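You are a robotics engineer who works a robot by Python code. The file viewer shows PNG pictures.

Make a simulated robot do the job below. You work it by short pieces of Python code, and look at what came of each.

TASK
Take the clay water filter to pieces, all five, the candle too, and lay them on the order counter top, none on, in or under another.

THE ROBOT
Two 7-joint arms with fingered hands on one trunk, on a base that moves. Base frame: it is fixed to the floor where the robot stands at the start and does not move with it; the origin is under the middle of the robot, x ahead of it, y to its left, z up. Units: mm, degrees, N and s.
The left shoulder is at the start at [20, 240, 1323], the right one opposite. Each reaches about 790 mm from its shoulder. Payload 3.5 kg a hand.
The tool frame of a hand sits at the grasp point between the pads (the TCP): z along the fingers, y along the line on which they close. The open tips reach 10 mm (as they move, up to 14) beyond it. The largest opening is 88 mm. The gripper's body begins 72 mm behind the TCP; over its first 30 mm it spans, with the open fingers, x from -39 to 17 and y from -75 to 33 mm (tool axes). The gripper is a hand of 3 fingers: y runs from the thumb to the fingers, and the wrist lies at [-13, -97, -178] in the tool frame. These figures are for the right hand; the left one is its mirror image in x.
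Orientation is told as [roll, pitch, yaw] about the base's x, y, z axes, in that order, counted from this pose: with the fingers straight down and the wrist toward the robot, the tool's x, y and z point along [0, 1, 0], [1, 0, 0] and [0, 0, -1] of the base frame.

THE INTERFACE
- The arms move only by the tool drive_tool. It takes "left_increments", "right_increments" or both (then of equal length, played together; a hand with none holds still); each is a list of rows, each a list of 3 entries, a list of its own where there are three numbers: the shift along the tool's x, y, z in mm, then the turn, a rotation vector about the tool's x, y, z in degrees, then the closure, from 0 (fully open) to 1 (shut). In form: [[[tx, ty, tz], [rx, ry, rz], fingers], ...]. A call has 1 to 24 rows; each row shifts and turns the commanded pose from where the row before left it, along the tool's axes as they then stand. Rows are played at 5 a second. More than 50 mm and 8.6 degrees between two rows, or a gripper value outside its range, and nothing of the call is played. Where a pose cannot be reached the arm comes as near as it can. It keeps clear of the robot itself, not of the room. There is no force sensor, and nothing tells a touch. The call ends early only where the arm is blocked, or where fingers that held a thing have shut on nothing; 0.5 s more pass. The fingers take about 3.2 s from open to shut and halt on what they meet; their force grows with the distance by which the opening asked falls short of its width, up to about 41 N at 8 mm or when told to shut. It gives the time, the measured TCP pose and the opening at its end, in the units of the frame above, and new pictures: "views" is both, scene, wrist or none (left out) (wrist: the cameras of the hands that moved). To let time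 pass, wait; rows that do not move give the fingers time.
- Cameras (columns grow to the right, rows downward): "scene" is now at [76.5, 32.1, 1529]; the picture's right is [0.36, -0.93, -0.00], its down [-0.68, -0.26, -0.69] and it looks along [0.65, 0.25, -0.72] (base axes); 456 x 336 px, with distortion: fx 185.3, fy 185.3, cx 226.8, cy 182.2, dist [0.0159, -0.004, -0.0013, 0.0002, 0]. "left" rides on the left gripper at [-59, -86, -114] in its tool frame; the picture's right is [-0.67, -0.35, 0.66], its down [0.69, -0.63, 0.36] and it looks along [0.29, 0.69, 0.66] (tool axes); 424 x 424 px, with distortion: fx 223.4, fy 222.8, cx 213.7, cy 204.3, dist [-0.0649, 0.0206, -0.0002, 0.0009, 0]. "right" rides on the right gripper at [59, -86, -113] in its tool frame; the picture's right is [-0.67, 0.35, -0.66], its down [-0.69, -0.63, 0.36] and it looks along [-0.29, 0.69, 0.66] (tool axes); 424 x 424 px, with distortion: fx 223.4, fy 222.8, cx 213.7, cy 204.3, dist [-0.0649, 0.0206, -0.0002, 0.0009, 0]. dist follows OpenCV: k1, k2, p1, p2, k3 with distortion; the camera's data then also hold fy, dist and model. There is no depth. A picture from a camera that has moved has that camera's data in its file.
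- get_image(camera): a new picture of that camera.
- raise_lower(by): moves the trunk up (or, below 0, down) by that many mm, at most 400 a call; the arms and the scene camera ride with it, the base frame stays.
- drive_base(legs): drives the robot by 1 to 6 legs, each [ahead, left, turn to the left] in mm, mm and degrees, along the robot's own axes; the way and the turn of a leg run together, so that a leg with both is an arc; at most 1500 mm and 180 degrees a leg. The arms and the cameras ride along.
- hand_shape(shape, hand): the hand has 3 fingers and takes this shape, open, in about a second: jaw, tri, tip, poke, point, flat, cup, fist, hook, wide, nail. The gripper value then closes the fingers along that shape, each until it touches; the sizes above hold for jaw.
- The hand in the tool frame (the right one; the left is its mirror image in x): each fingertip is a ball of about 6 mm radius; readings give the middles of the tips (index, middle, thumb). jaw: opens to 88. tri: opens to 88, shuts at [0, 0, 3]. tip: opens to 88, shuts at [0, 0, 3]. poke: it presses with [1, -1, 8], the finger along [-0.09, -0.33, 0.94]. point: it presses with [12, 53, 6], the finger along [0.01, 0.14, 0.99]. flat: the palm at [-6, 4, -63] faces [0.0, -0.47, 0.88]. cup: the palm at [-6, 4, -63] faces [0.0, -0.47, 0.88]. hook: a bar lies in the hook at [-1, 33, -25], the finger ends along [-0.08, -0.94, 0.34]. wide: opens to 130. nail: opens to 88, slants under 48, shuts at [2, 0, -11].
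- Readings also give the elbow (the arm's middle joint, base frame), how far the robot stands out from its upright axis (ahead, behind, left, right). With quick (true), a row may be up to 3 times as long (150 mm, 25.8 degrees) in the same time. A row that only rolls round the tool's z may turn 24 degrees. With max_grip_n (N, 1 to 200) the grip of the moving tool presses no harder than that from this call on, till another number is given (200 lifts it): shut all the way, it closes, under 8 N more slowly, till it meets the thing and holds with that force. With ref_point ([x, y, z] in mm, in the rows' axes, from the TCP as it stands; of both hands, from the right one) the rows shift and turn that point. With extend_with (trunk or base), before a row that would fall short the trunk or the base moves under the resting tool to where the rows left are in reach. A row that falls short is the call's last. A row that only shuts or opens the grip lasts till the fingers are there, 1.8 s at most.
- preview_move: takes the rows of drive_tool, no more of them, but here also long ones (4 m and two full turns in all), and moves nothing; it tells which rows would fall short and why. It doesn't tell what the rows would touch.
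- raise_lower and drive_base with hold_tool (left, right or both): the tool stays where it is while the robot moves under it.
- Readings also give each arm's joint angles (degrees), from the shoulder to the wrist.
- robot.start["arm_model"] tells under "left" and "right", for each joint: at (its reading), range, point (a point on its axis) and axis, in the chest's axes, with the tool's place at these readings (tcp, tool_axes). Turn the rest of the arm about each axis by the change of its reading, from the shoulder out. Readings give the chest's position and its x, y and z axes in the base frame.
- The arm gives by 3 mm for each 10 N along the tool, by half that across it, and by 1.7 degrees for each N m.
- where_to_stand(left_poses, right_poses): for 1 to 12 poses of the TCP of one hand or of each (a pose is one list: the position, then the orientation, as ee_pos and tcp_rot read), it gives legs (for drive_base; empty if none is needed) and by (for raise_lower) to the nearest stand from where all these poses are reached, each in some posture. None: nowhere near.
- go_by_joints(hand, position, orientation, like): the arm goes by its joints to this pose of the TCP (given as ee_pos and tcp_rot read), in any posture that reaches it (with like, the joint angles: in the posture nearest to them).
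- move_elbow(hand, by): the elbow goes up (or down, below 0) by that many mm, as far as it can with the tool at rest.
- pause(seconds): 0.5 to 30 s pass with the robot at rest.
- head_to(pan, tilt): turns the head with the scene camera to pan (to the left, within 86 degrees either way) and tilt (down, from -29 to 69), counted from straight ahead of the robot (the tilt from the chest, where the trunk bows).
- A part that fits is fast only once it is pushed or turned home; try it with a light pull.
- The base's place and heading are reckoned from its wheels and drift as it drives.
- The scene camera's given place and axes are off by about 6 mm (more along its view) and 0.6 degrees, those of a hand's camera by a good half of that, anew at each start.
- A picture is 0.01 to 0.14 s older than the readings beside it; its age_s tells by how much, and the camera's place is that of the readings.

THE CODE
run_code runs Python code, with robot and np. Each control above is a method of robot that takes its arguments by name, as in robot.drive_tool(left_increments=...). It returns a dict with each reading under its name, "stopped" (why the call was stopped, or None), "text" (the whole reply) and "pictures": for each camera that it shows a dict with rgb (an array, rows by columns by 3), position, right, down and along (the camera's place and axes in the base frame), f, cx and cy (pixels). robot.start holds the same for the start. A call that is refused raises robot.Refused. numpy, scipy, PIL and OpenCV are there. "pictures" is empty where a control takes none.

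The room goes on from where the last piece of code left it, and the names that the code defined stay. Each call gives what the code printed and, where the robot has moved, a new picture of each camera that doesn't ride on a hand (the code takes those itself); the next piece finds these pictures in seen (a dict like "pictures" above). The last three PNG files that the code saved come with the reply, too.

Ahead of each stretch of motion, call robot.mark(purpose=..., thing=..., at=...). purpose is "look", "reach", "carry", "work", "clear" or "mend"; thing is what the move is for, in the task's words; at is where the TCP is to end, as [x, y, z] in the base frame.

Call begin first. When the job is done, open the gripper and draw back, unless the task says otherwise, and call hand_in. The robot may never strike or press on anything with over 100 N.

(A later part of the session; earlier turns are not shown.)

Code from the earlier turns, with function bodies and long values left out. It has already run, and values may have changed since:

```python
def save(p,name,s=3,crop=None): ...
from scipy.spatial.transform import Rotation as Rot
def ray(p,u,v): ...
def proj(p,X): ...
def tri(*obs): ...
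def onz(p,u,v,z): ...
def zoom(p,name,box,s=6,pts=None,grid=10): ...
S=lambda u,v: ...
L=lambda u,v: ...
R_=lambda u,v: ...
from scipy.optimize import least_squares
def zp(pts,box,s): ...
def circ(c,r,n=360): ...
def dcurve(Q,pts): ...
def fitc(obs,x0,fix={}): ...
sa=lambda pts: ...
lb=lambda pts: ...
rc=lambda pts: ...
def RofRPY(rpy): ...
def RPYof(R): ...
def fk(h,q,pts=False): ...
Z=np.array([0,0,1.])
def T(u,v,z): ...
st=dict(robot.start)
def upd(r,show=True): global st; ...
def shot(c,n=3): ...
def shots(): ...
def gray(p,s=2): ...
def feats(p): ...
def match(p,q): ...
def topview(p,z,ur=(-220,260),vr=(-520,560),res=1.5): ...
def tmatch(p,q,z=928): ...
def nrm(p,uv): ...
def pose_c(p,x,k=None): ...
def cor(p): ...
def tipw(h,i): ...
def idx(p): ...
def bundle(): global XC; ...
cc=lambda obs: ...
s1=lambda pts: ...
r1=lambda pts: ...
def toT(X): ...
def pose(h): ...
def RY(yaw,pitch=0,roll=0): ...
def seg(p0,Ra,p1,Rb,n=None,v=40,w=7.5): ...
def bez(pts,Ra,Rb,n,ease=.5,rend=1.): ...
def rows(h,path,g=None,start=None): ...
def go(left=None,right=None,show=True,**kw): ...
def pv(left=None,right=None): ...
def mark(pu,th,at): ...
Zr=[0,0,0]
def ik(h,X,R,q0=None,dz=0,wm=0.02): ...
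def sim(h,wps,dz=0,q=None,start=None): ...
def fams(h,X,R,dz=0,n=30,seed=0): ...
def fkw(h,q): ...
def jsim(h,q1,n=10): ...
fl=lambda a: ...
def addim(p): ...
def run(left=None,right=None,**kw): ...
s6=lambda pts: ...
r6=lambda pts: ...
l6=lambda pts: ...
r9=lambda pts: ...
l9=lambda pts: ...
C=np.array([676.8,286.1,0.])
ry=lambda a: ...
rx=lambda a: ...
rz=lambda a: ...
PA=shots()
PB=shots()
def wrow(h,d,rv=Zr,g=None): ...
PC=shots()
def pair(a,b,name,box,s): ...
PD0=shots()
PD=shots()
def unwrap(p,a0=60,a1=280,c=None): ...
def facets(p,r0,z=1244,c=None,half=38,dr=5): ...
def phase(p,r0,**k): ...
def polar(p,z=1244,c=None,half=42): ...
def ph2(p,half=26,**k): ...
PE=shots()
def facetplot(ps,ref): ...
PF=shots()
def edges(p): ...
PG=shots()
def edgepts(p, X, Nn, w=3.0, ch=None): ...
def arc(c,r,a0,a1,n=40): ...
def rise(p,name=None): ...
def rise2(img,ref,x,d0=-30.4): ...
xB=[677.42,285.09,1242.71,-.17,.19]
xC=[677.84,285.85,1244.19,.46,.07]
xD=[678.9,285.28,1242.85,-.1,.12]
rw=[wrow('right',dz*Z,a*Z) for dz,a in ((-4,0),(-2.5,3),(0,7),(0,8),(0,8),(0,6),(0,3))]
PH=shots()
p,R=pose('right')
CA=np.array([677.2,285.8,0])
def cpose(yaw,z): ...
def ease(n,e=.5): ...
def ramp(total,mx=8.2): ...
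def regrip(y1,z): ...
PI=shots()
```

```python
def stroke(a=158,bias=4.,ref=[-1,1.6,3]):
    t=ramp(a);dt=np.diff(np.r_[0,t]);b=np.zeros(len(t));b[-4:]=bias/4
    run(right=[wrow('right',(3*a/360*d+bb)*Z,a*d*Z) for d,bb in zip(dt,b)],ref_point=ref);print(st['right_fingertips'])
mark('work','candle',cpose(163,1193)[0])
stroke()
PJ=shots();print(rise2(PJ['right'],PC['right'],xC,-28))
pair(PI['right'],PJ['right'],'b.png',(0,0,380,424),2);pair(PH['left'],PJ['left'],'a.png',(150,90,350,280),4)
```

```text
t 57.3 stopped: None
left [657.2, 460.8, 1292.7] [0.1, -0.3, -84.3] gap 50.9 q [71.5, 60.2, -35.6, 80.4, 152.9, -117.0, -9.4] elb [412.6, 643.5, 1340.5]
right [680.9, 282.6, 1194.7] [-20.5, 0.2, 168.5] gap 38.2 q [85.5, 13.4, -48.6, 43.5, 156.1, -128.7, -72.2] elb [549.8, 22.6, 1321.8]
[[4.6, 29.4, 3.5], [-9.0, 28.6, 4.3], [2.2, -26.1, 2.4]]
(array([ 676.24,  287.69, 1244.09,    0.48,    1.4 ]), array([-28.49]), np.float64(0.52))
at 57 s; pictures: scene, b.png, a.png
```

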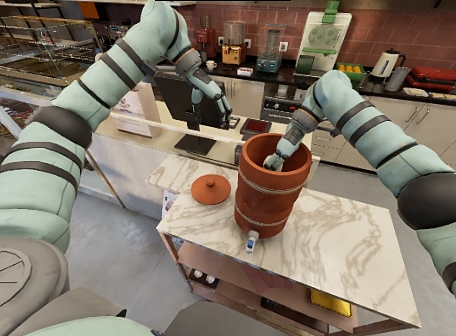

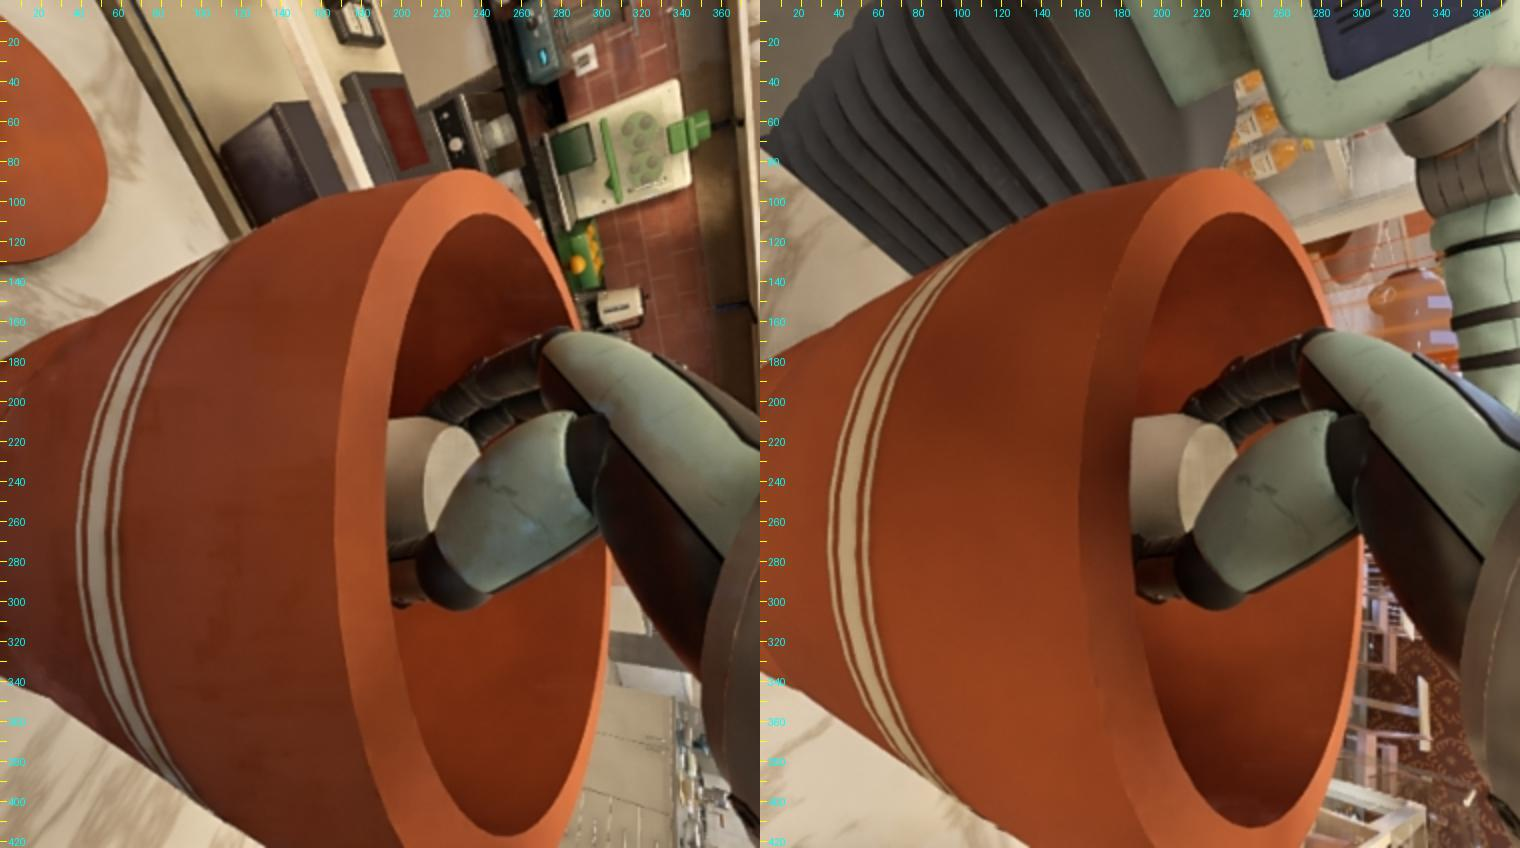

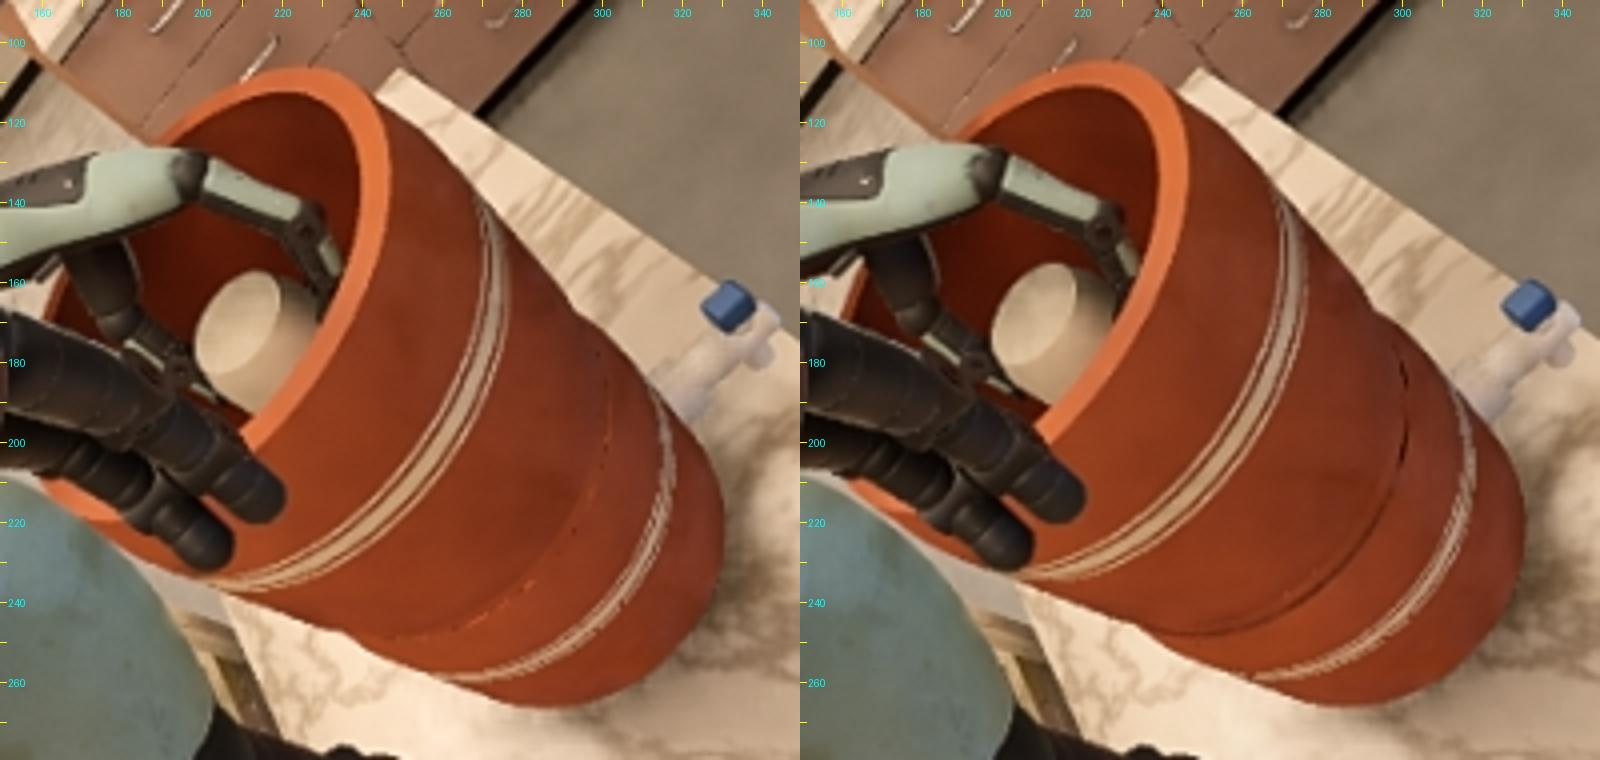

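```python
xJ=[677,287.5,1242.5,.1,.6];print(rise2(PJ['right'],PC['right'],xJ,-28))
mark('reach','candle',cpose(5,1191.5)[0])
go(right=[wrow('right',[-1.5,.5,-3])],show=False)
regrip(5,1191.5)
PK=shots();print(rise2(PK['right'],PB['right'],[676.58,286.89,1241.3,-.1,0],-28.2))
mark('work','candle',cpose(163,1194)[0])
stroke(158,3.5,[-1,.6,3])
PL=shots();print(rise2(PL['right'],PC['right'],xJ,-27))
pair(PK['right'],PL['right'],'b.png',(0,0,380,424),2);pair(PJ['left'],PL['left'],'a.png',(150,90,350,280),4)
```

```text
(array([ 678.29,  288.83, 1243.05,    0.09,    0.22]), array([-28.18]), np.float64(0.07))
open 70.8 [676.9, 282.8, 1195.1]
back [678.4, 287.5, 1194.0] [-20.4, -0.2, 10.6]
t 65.8 stopped: None
left [657.3, 462.5, 1293.0] [0.1, -0.3, -84.3] gap 50.9 q [71.5, 60.1, -35.6, 80.0, 152.9, -117.1, -9.6] elb [417.9, 645.2, 1339.1]
right [678.1, 287.9, 1193.8] [-20.3, -0.1, 10.8] gap 37.7 q [99.3, 16.7, -78.0, 82.9, 98.7, -118.8, 112.9] elb [545.0, 29.7, 1381.6]
[[5.6, 26.3, 3.2], [-9.5, 27.2, 2.9], [-0.8, -28.5, 3.0]]
(array([ 676.01,  286.41, 1242.53,    0.31,   -0.59]), array([-28.79]), np.float64(0.73))
t 70.5 stopped: None
left [657.6, 461.7, 1293.2] [0.1, -0.2, -84.3] gap 50.9 q [71.6, 60.3, -35.6, 80.2, 153.1, -117.2, -9.5] elb [414.6, 644.2, 1341.9]
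right [680.9, 283.2, 1196.6] [-20.5, -0.1, 168.3] gap 37.4 q [85.4, 12.8, -46.8, 42.9, 155.7, -130.2, -70.8] elb [547.3, 22.7, 1320.8]
[[6.0, 27.2, 4.1], [-8.4, 28.0, 3.7], [2.2, -28.3, 3.1]]
(array([ 678.03,  284.64, 1241.35,   -0.03,    0.74]), array([-26.49]), np.float64(0.19))
at 71 s; pictures: scene, b.png, a.png
```

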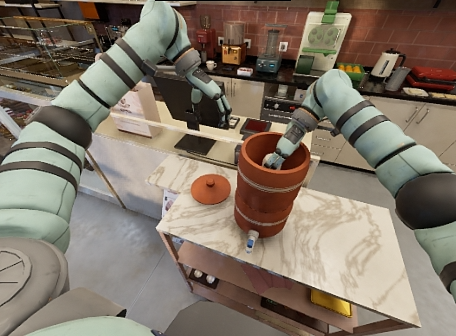

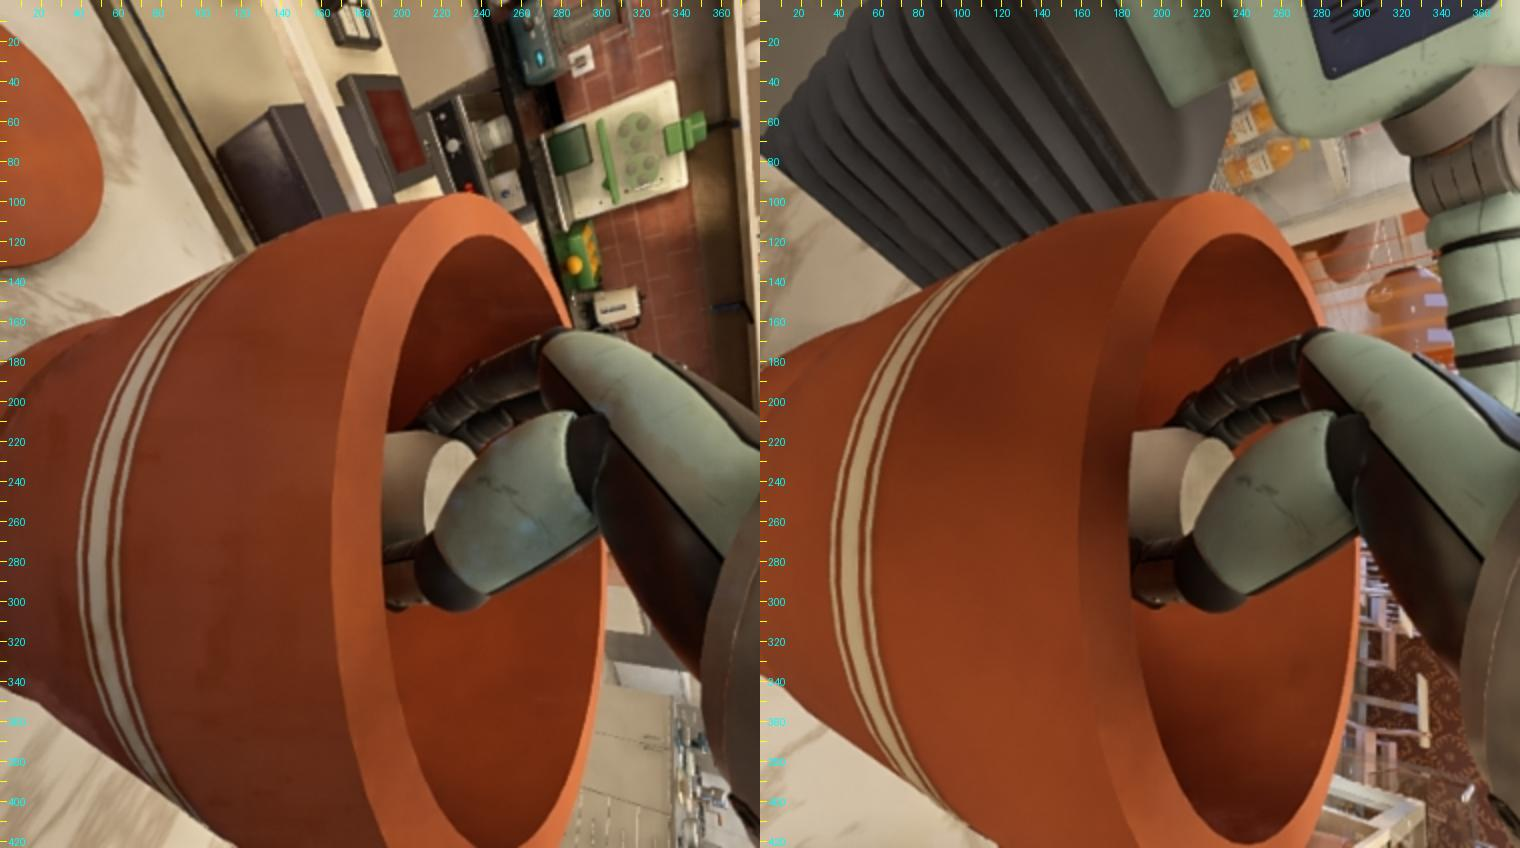

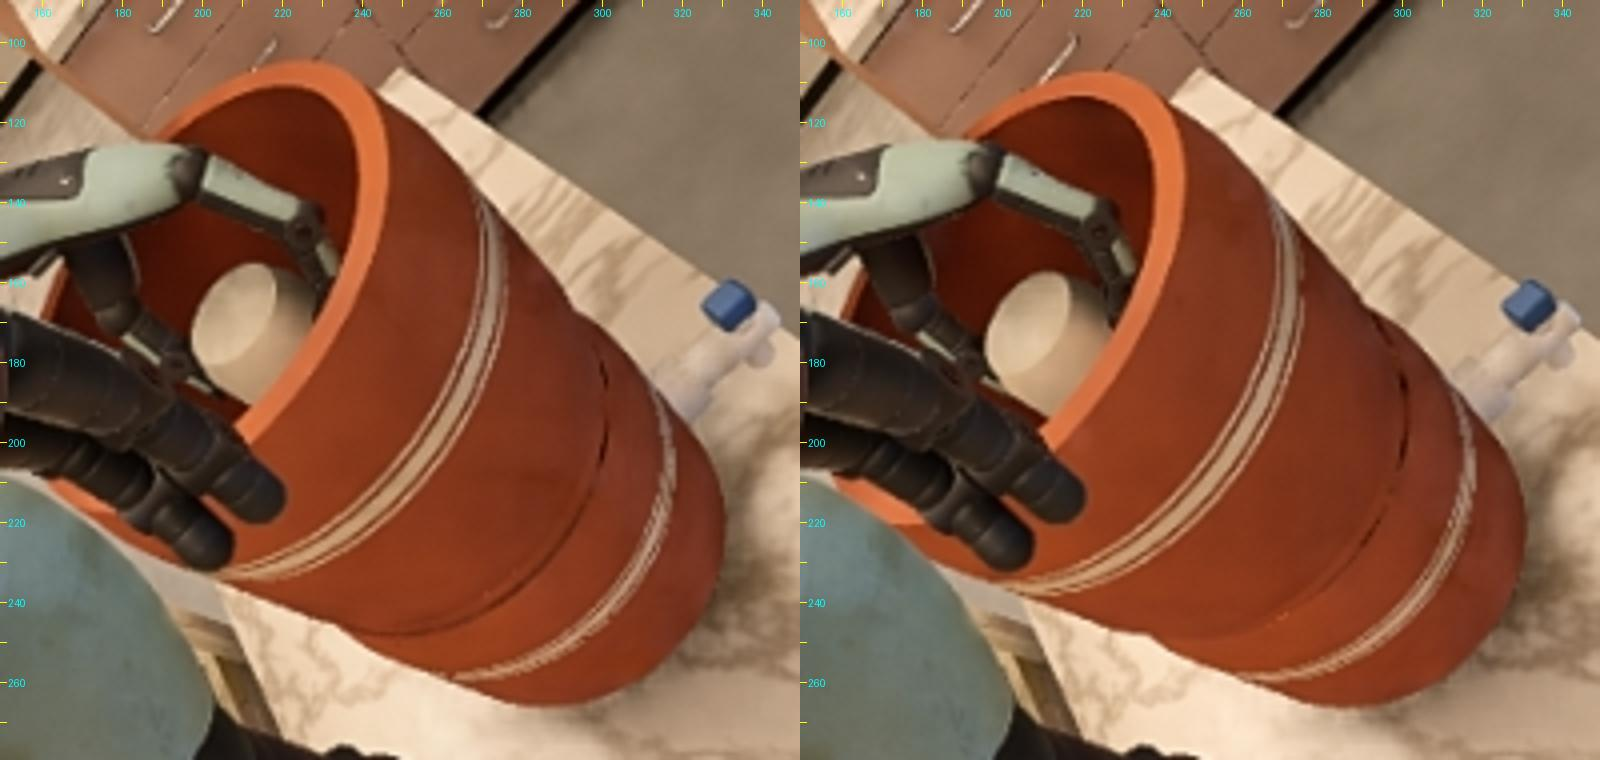

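```python
def rise3(img,ref,x,d0):
    best=None;x=np.array(x,float)
    for dx in ([0,0,0],[0,-2,0],[0,2,0],[0,0,-1],[0,0,1],[0,-2,-1],[0,2,-1]):
        y=x+np.r_[dx,0,0]
        try:
            for i in range(2): r=rise2(img,ref,y,d0);y=r[0]
        except Exception: continue
        if best is None or r[2]<best[2]: best=r
        if best[2]<.1: break
    return best
print(rise3(PK['right'],PB['right'],[678,283,1241.3,0,.3],-28.2))
print(rise3(PL['right'],PC['right'],[678.03,284.64,1241.35,-.03,.74],-26.8))
```

```text
(array([ 676.74,  282.24, 1239.8 ,   -0.19,    0.25]), array([-28.13]), np.float64(0.07))
(array([ 678.43,  284.22, 1241.28,   -0.1 ,    0.45]), array([-26.83]), np.float64(0.09))
at 71 s; pictures: none, as the robot has not moved
```

```python
def stroke(a=158,bias=4.,ref=[-1,.6,3],corr=np.array([-2.5,.5,0])):
    t=ramp(a);dt=np.diff(np.r_[0,t]);b=np.zeros(len(t));b[-4:]=bias/4
    run(right=[wrow('right',(3*a/360*d+bb)*Z+corr*d,a*d*Z) for d,bb in zip(dt,b)],ref_point=ref);print(st['right_fingertips'])
mark('reach','candle',cpose(5,1192.5)[0])
go(right=[wrow('right',[-2,.5,-3])],show=False)
regrip(5,1192.5)
PM=shots();rM=rise3(PM['right'],PB['right'],[676.6,284,1239.2,-.1,0],-26.8);print(rM)
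mark('work','candle',cpose(163,1196)[0])
stroke(158,3.5)
PN=shots();print(rise3(PN['right'],PB['right'],rM[0]-[0,0,2,0,0],-25.5))
pair(PM['right'],PN['right'],'b.png',(0,0,380,424),2);pair(PL['left'],PN['left'],'a.png',(150,90,350,280),4)
```

```text
open 75.0 [677.3, 284.8, 1196.6]
back [676.6, 286.3, 1193.6] [-20.3, 0.0, 10.5]
t 79.7 stopped: None
left [657.5, 461.3, 1293.3] [0.1, -0.3, -84.3] gap 50.9 q [71.6, 60.2, -35.6, 80.0, 153.0, -117.2, -9.5] elb [415.2, 647.6, 1341.5]
right [676.5, 287.1, 1195.0] [-20.3, 0.1, 10.3] gap 40.7 q [98.4, 16.4, -76.5, 83.0, 99.2, -121.4, 114.3] elb [545.3, 30.5, 1378.4]
[[4.5, 32.5, 2.1], [-8.7, 32.1, 3.3], [0.3, -24.1, 1.1]]
(array([ 676.42,  285.56, 1239.57,    1.35,    0.57]), array([-25.21]), np.float64(0.35))
t 84.2 stopped: None
left [657.9, 462.6, 1291.8] [0.0, -0.3, -84.3] gap 50.9 q [71.9, 60.4, -35.6, 80.4, 153.3, -117.2, -9.1] elb [417.3, 641.4, 1339.0]
right [678.8, 283.3, 1196.4] [-20.9, 0.2, 168.4] gap 39.2 q [85.1, 14.3, -47.8, 46.0, 156.1, -128.4, -71.0] elb [551.6, 15.3, 1317.6]
[[5.5, 31.6, 2.6], [-8.9, 30.3, 4.1], [-0.2, -24.5, 2.9]]
(array([ 679.6 ,  285.64, 1237.55,    0.49,    0.47]), array([-25.53]), np.float64(0.08))
at 84 s; pictures: scene, b.png, a.png
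```

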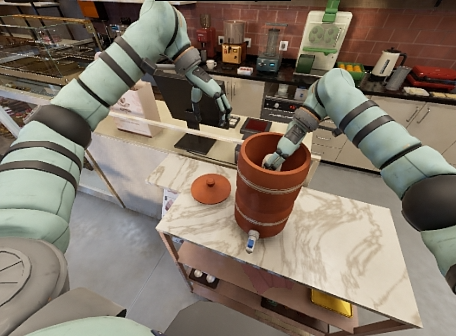

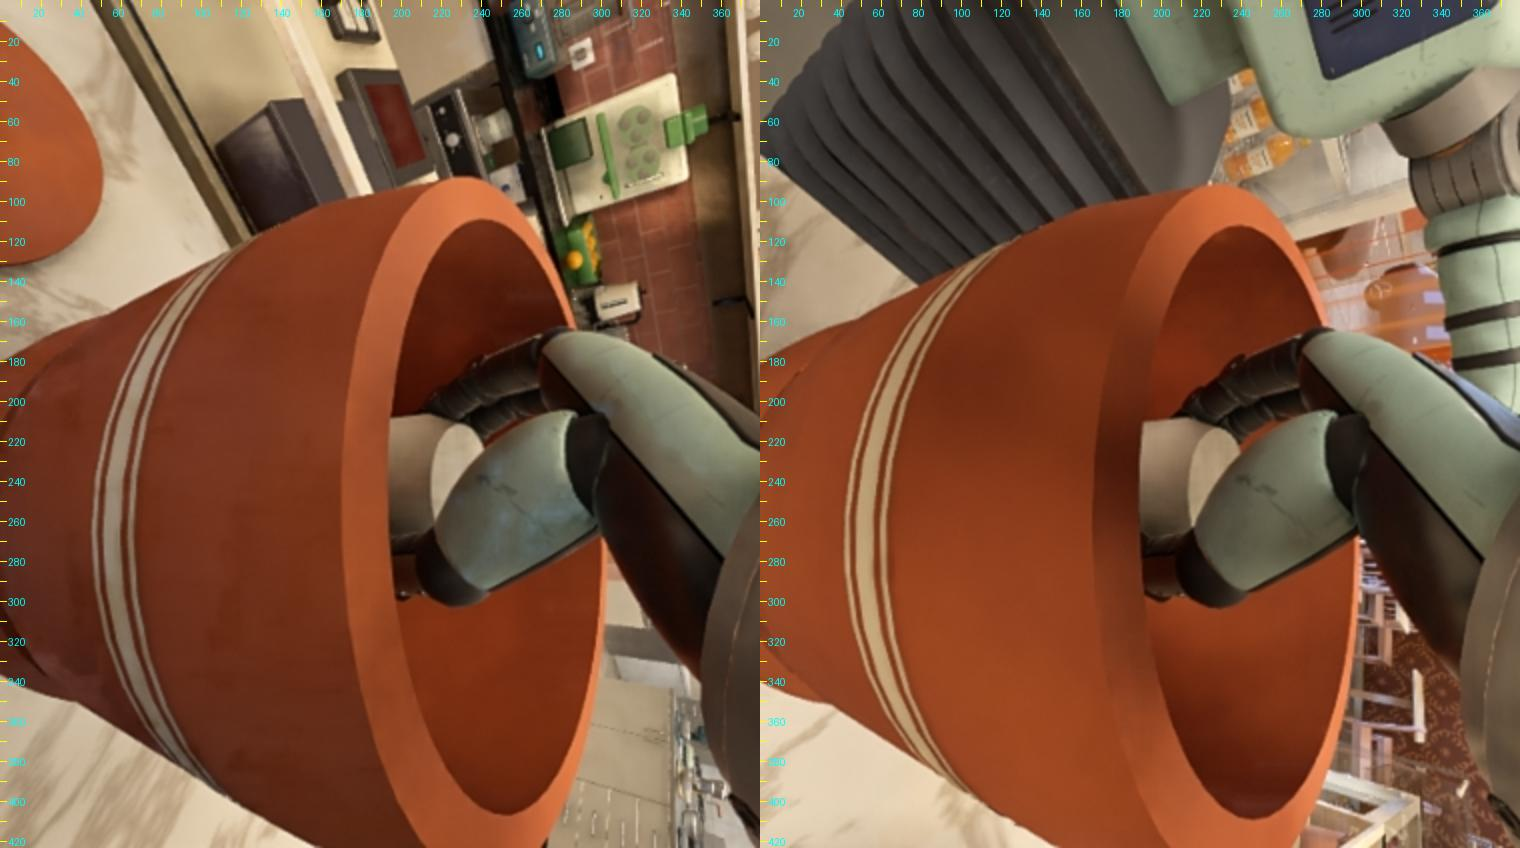

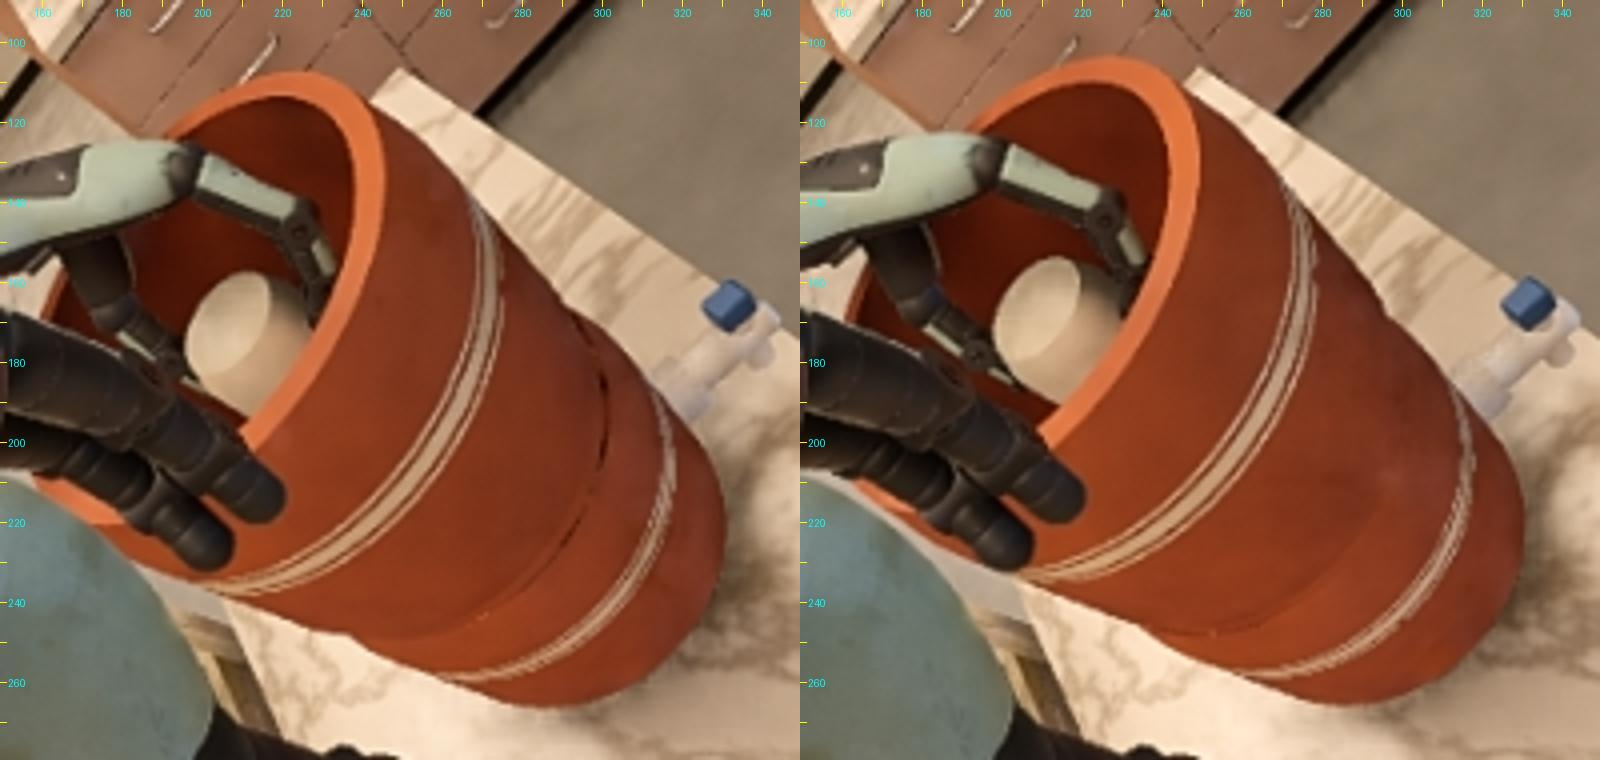

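```python
mark('reach','candle',cpose(5,1193.5)[0])
go(right=[wrow('right',[0,1,-3])],show=False)
regrip(5,1193.5)
PO=shots();rO=rise3(PO['right'],PB['right'],[677,284,1238.2,0,.2],-25.5);print(rO)
mark('work','candle',cpose(163,1197)[0])
yo=(np.mean([t[1] for t in st['right_fingertips'][:2]])+st['right_fingertips'][2][1])/2
stroke(158,3.5,[-1,float(np.clip(yo*.6,-1,2)),3],np.array([-2.5,1.5,0]))
PP=shots();print(rise3(PP['right'],PB['right'],rO[0]-[0,0,1.5,0,0],-24))
pair(PO['right'],PP['right'],'b.png',(0,0,380,424),2);pair(PN['left'],PP['left'],'a.png',(150,90,350,280),4)
```

```text
open 73.8 [676.4, 282.8, 1197.1]
back [676.3, 287.7, 1196.1] [-20.3, 0.0, 10.1]
t 92.9 stopped: None
left [657.1, 461.7, 1292.4] [0.1, -0.2, -84.3] gap 50.9 q [71.9, 60.2, -35.7, 80.0, 153.2, -117.3, -9.4] elb [417.3, 641.4, 1339.0]
right [677.1, 287.0, 1194.0] [-20.3, 0.0, 10.3] gap 39.2 q [100.7, 17.0, -79.1, 83.0, 99.9, -118.2, 113.3] elb [544.5, 30.2, 1387.8]
[[5.3, 26.0, 3.2], [-8.6, 25.0, 2.5], [0.4, -30.6, 1.8]]
(array([ 673.41,  285.53, 1239.38,   -0.08,    0.22]), array([-25.56]), np.float64(0.09))
t 97.7 stopped: None
left [657.1, 461.1, 1293.0] [0.1, -0.3, -84.3] gap 50.9 q [71.9, 60.3, -35.7, 80.4, 153.2, -117.2, -9.2] elb [417.3, 641.4, 1339.0]
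right [674.2, 284.6, 1196.9] [-20.6, 0.0, 168.3] gap 37.0 q [85.4, 15.1, -50.3, 47.2, 157.3, -126.3, -71.6] elb [551.3, 15.2, 1319.5]
[[5.3, 26.0, 3.2], [-9.4, 24.6, 3.1], [1.5, -30.2, 2.6]]
(array([ 673.27,  285.52, 1237.2 ,    0.03,    0.2 ]), array([-24.23]), np.float64(0.1))
at 98 s; pictures: scene, b.png, a.png
```

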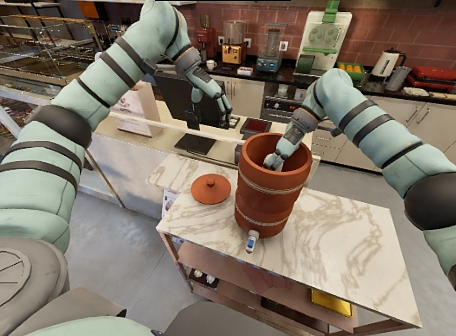

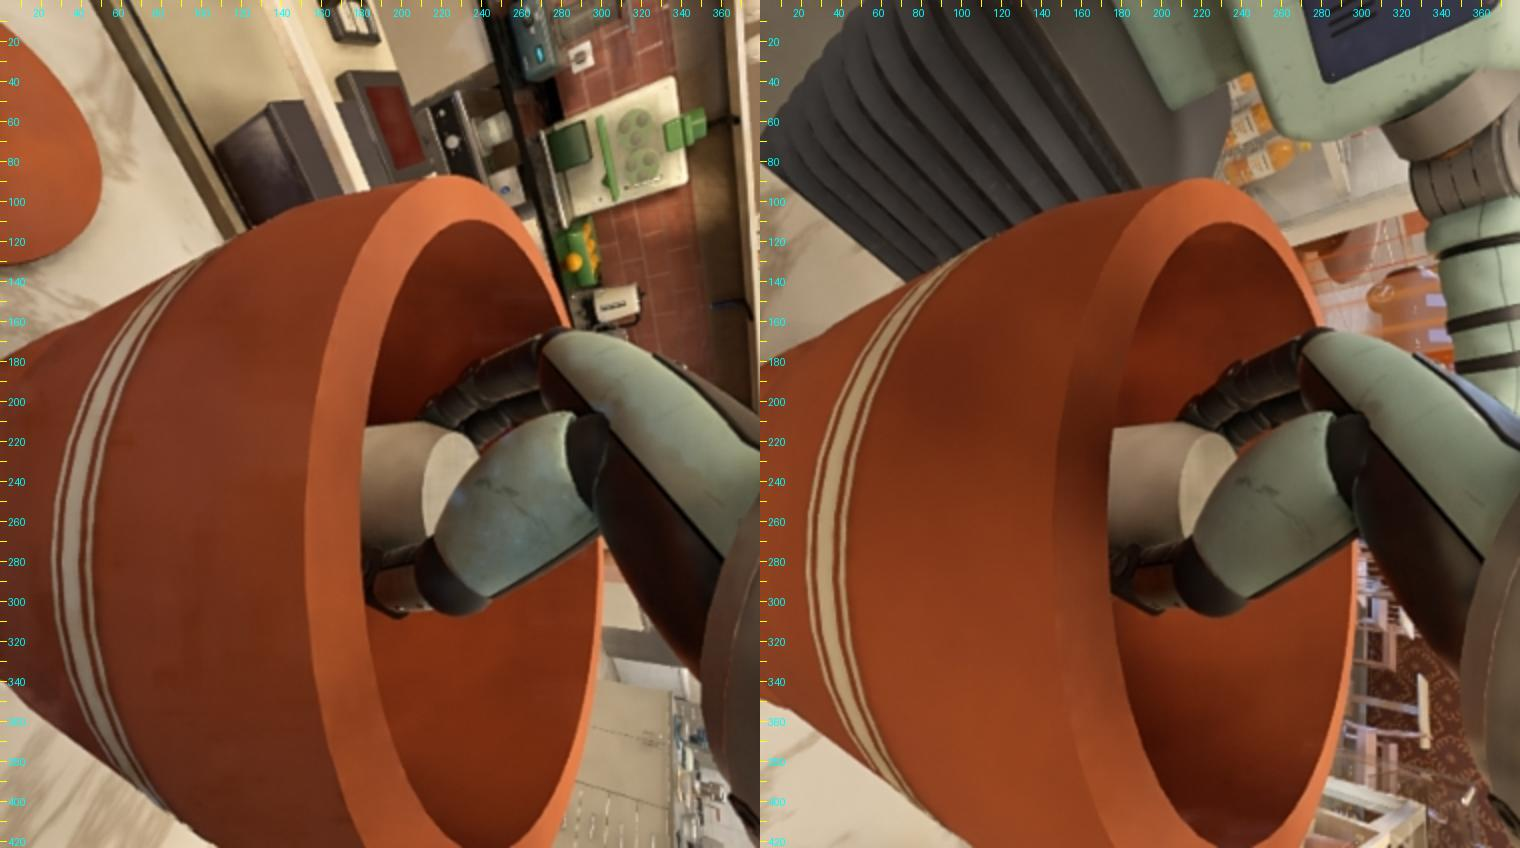

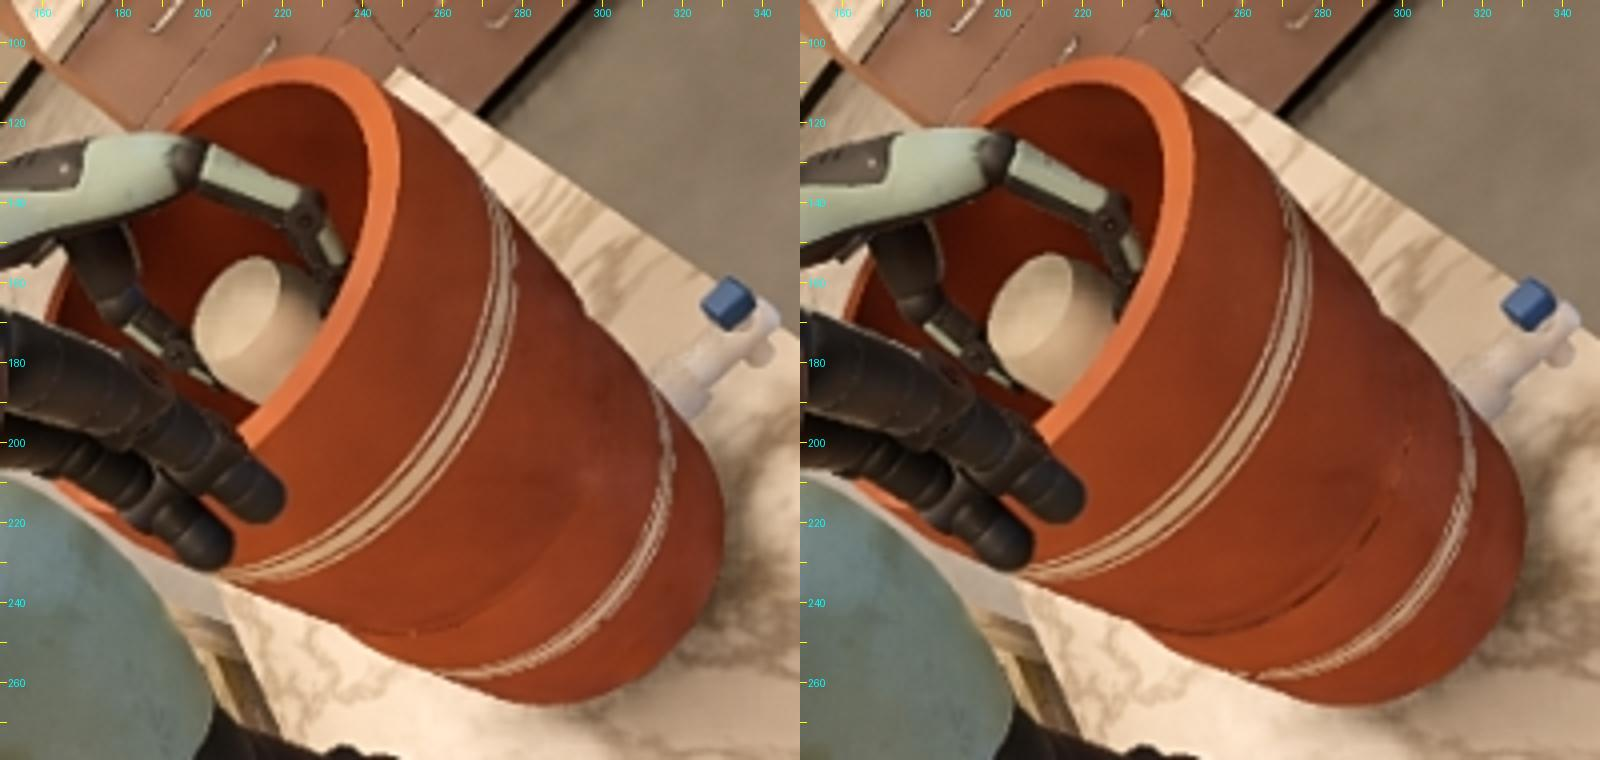

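```python
def cycle(z,d0):
    mark('reach','candle',cpose(5,z)[0])
    go(right=[wrow('right',[0,1,-3])],show=False)
    regrip(5,z)
    A=shots()
    mark('work','candle',cpose(163,z+3)[0])
    yo=(np.mean([t[1] for t in st['right_fingertips'][:2]])+st['right_fingertips'][2][1])/2
    stroke(158,3.5,[-1,float(np.clip(yo*.5,-1,2)),3],np.array([-2.,2.,0]))
    B=shots();print(rise3(B['right'],PB['right'],[676.5+yo,285,1237.2-(z-1193.5),0,.2],d0))
    pair(A['right'],B['right'],'b.png',(0,0,380,424),2);pair(A['left'],B['left'],'a.png',(150,90,350,280),4)
    return A,B
PQ,PR=cycle(1194.5,-22.9)
```

```text
open 72.9 [674.5, 283.2, 1196.4]
back [674.5, 287.2, 1196.8] [-20.3, 0.0, 10.9]
t 105.9 stopped: None
left [657.2, 462.2, 1292.2] [0.1, -0.3, -84.3] gap 50.9 q [71.7, 60.2, -35.7, 80.0, 153.1, -117.2, -9.5] elb [414.0, 646.3, 1341.2]
right [674.6, 287.4, 1196.4] [-20.3, 0.0, 11.0] gap 39.2 q [101.2, 17.3, -79.5, 83.7, 100.2, -117.5, 113.1] elb [545.5, 31.5, 1394.2]
[[4.6, 27.7, 3.2], [-10.1, 28.8, 3.0], [0.9, -27.1, 2.6]]
t 110.5 stopped: None
left [659.6, 460.4, 1291.9] [0.1, -0.2, -84.3] gap 50.9 q [71.7, 60.4, -35.6, 80.2, 153.2, -117.2, -9.4] elb [414.1, 645.9, 1339.5]
right [675.1, 281.2, 1198.9] [-20.7, 0.2, 168.7] gap 37.3 q [85.7, 14.9, -49.8, 46.4, 157.5, -127.4, -71.5] elb [549.9, 14.6, 1321.1]
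[[5.9, 27.5, 3.0], [-10.1, 27.8, 4.0], [0.9, -27.5, 3.0]]
(array([ 677.04,  283.05, 1234.56,    0.32,    0.31]), array([-22.83]), np.float64(0.07))
at 110 s; pictures: scene, b.png, a.png
```

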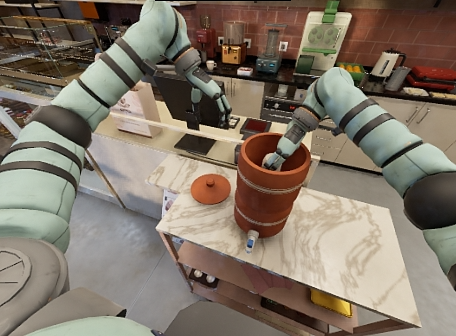

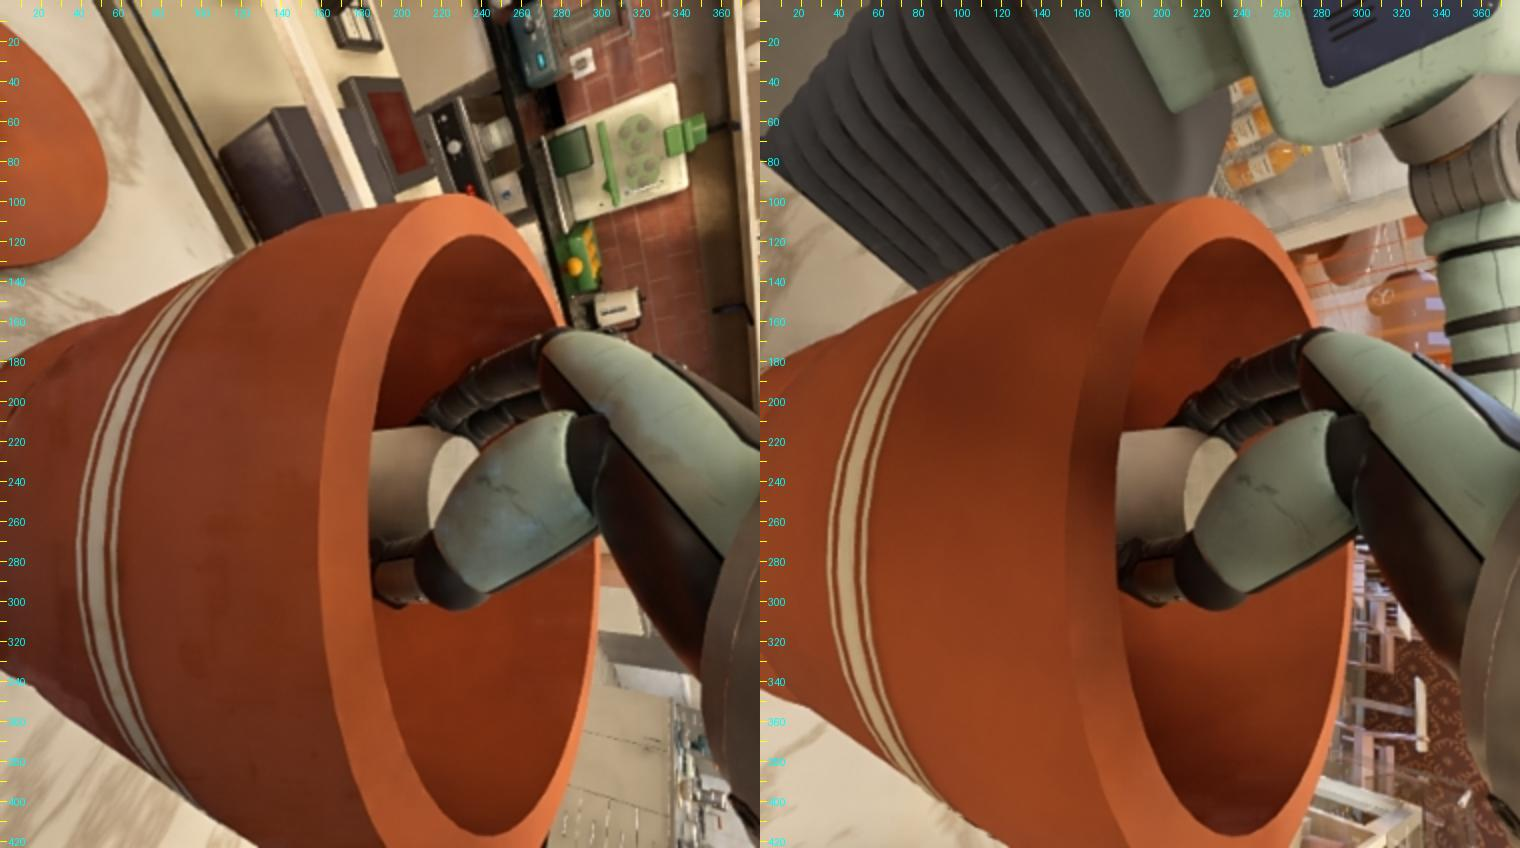

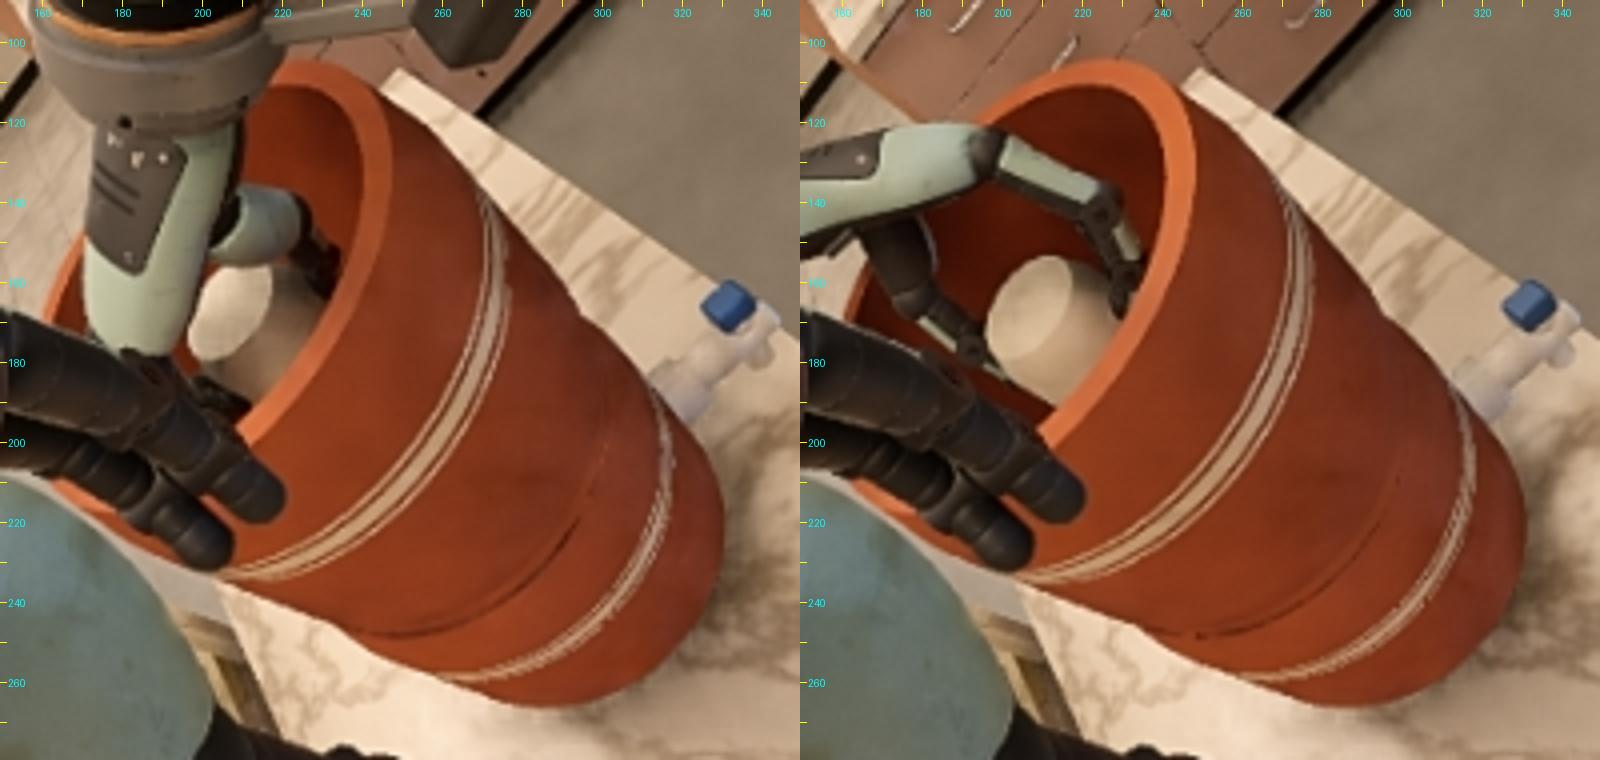

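```python
def potpose(img,x0=(677,285,1244,0,0),d0=-23):
    return rise3(img,img,x0,d0)
print('pot before',potpose(PQ['right'],d0=-24.2),potpose(PR['right']))
def cycle(z,d0,y1=2,a=162):
    mark('reach','candle',cpose(y1,z)[0])
    go(right=[wrow('right',[0,1,-3])],show=False)
    regrip(y1,z)
    A=shots()
    mark('work','candle',cpose(y1+a,z+3)[0])
    yo=(np.mean([t[1] for t in st['right_fingertips'][:2]])+st['right_fingertips'][2][1])/2
    stroke(a,4,[-1,float(np.clip(yo*.5,-1,2)),3],np.array([-1.,3.,0]))
    B=shots();print(rise3(B['right'],PB['right'],[676.5+yo,285,1236.5-(z-1193.5),0,.2],d0))
    pair(A['right'],B['right'],'b.png',(0,0,380,424),2);pair(A['left'],B['left'],'a.png',(150,90,350,280),4)
    return A,B
PS,PT=cycle(1195.5,-21.5)
```

```text
pot before (array([ 676.04,  282.29, 1242.64,    0.02,    0.17]), array([-24.13]), np.float64(0.08)) (array([ 675.23,  285.62, 1243.03,   -0.04,   -0.06]), array([-22.81]), np.float64(0.08))
open 71.5 [674.7, 284.0, 1199.5]
back [676.0, 287.0, 1197.0] [-20.1, 0.0, 8.1]
t 119.4 stopped: None
left [656.9, 460.7, 1292.0] [0.1, -0.3, -84.3] gap 50.9 q [71.6, 60.1, -35.7, 80.0, 153.0, -117.2, -9.5] elb [414.5, 647.0, 1338.7]
right [676.1, 287.1, 1196.6] [-20.1, 0.2, 8.0] gap 39.2 q [101.7, 16.3, -80.0, 81.5, 102.1, -118.8, 115.5] elb [540.6, 34.0, 1394.8]
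[[4.6, 27.3, 3.5], [-9.7, 27.8, 3.8], [0.0, -27.6, 2.6]]
t 124.3 stopped: None
left [657.6, 460.1, 1291.9] [0.1, -0.2, -84.3] gap 50.9 q [71.6, 60.2, -35.6, 80.2, 153.1, -117.2, -9.4] elb [414.5, 647.0, 1338.7]
right [674.5, 282.9, 1202.2] [-19.9, 0.4, 169.9] gap 37.4 q [86.9, 13.6, -49.9, 44.0, 158.8, -130.1, -71.1] elb [550.1, 22.7, 1324.7]
[[6.6, 26.9, 4.3], [-9.7, 27.8, 3.8], [0.0, -27.6, 2.6]]
(array([ 677.8 ,  286.08, 1231.55,   -1.52,   -0.41]), array([-18.48]), np.float64(0.31))
at 124 s; pictures: scene, b.png, a.png
```

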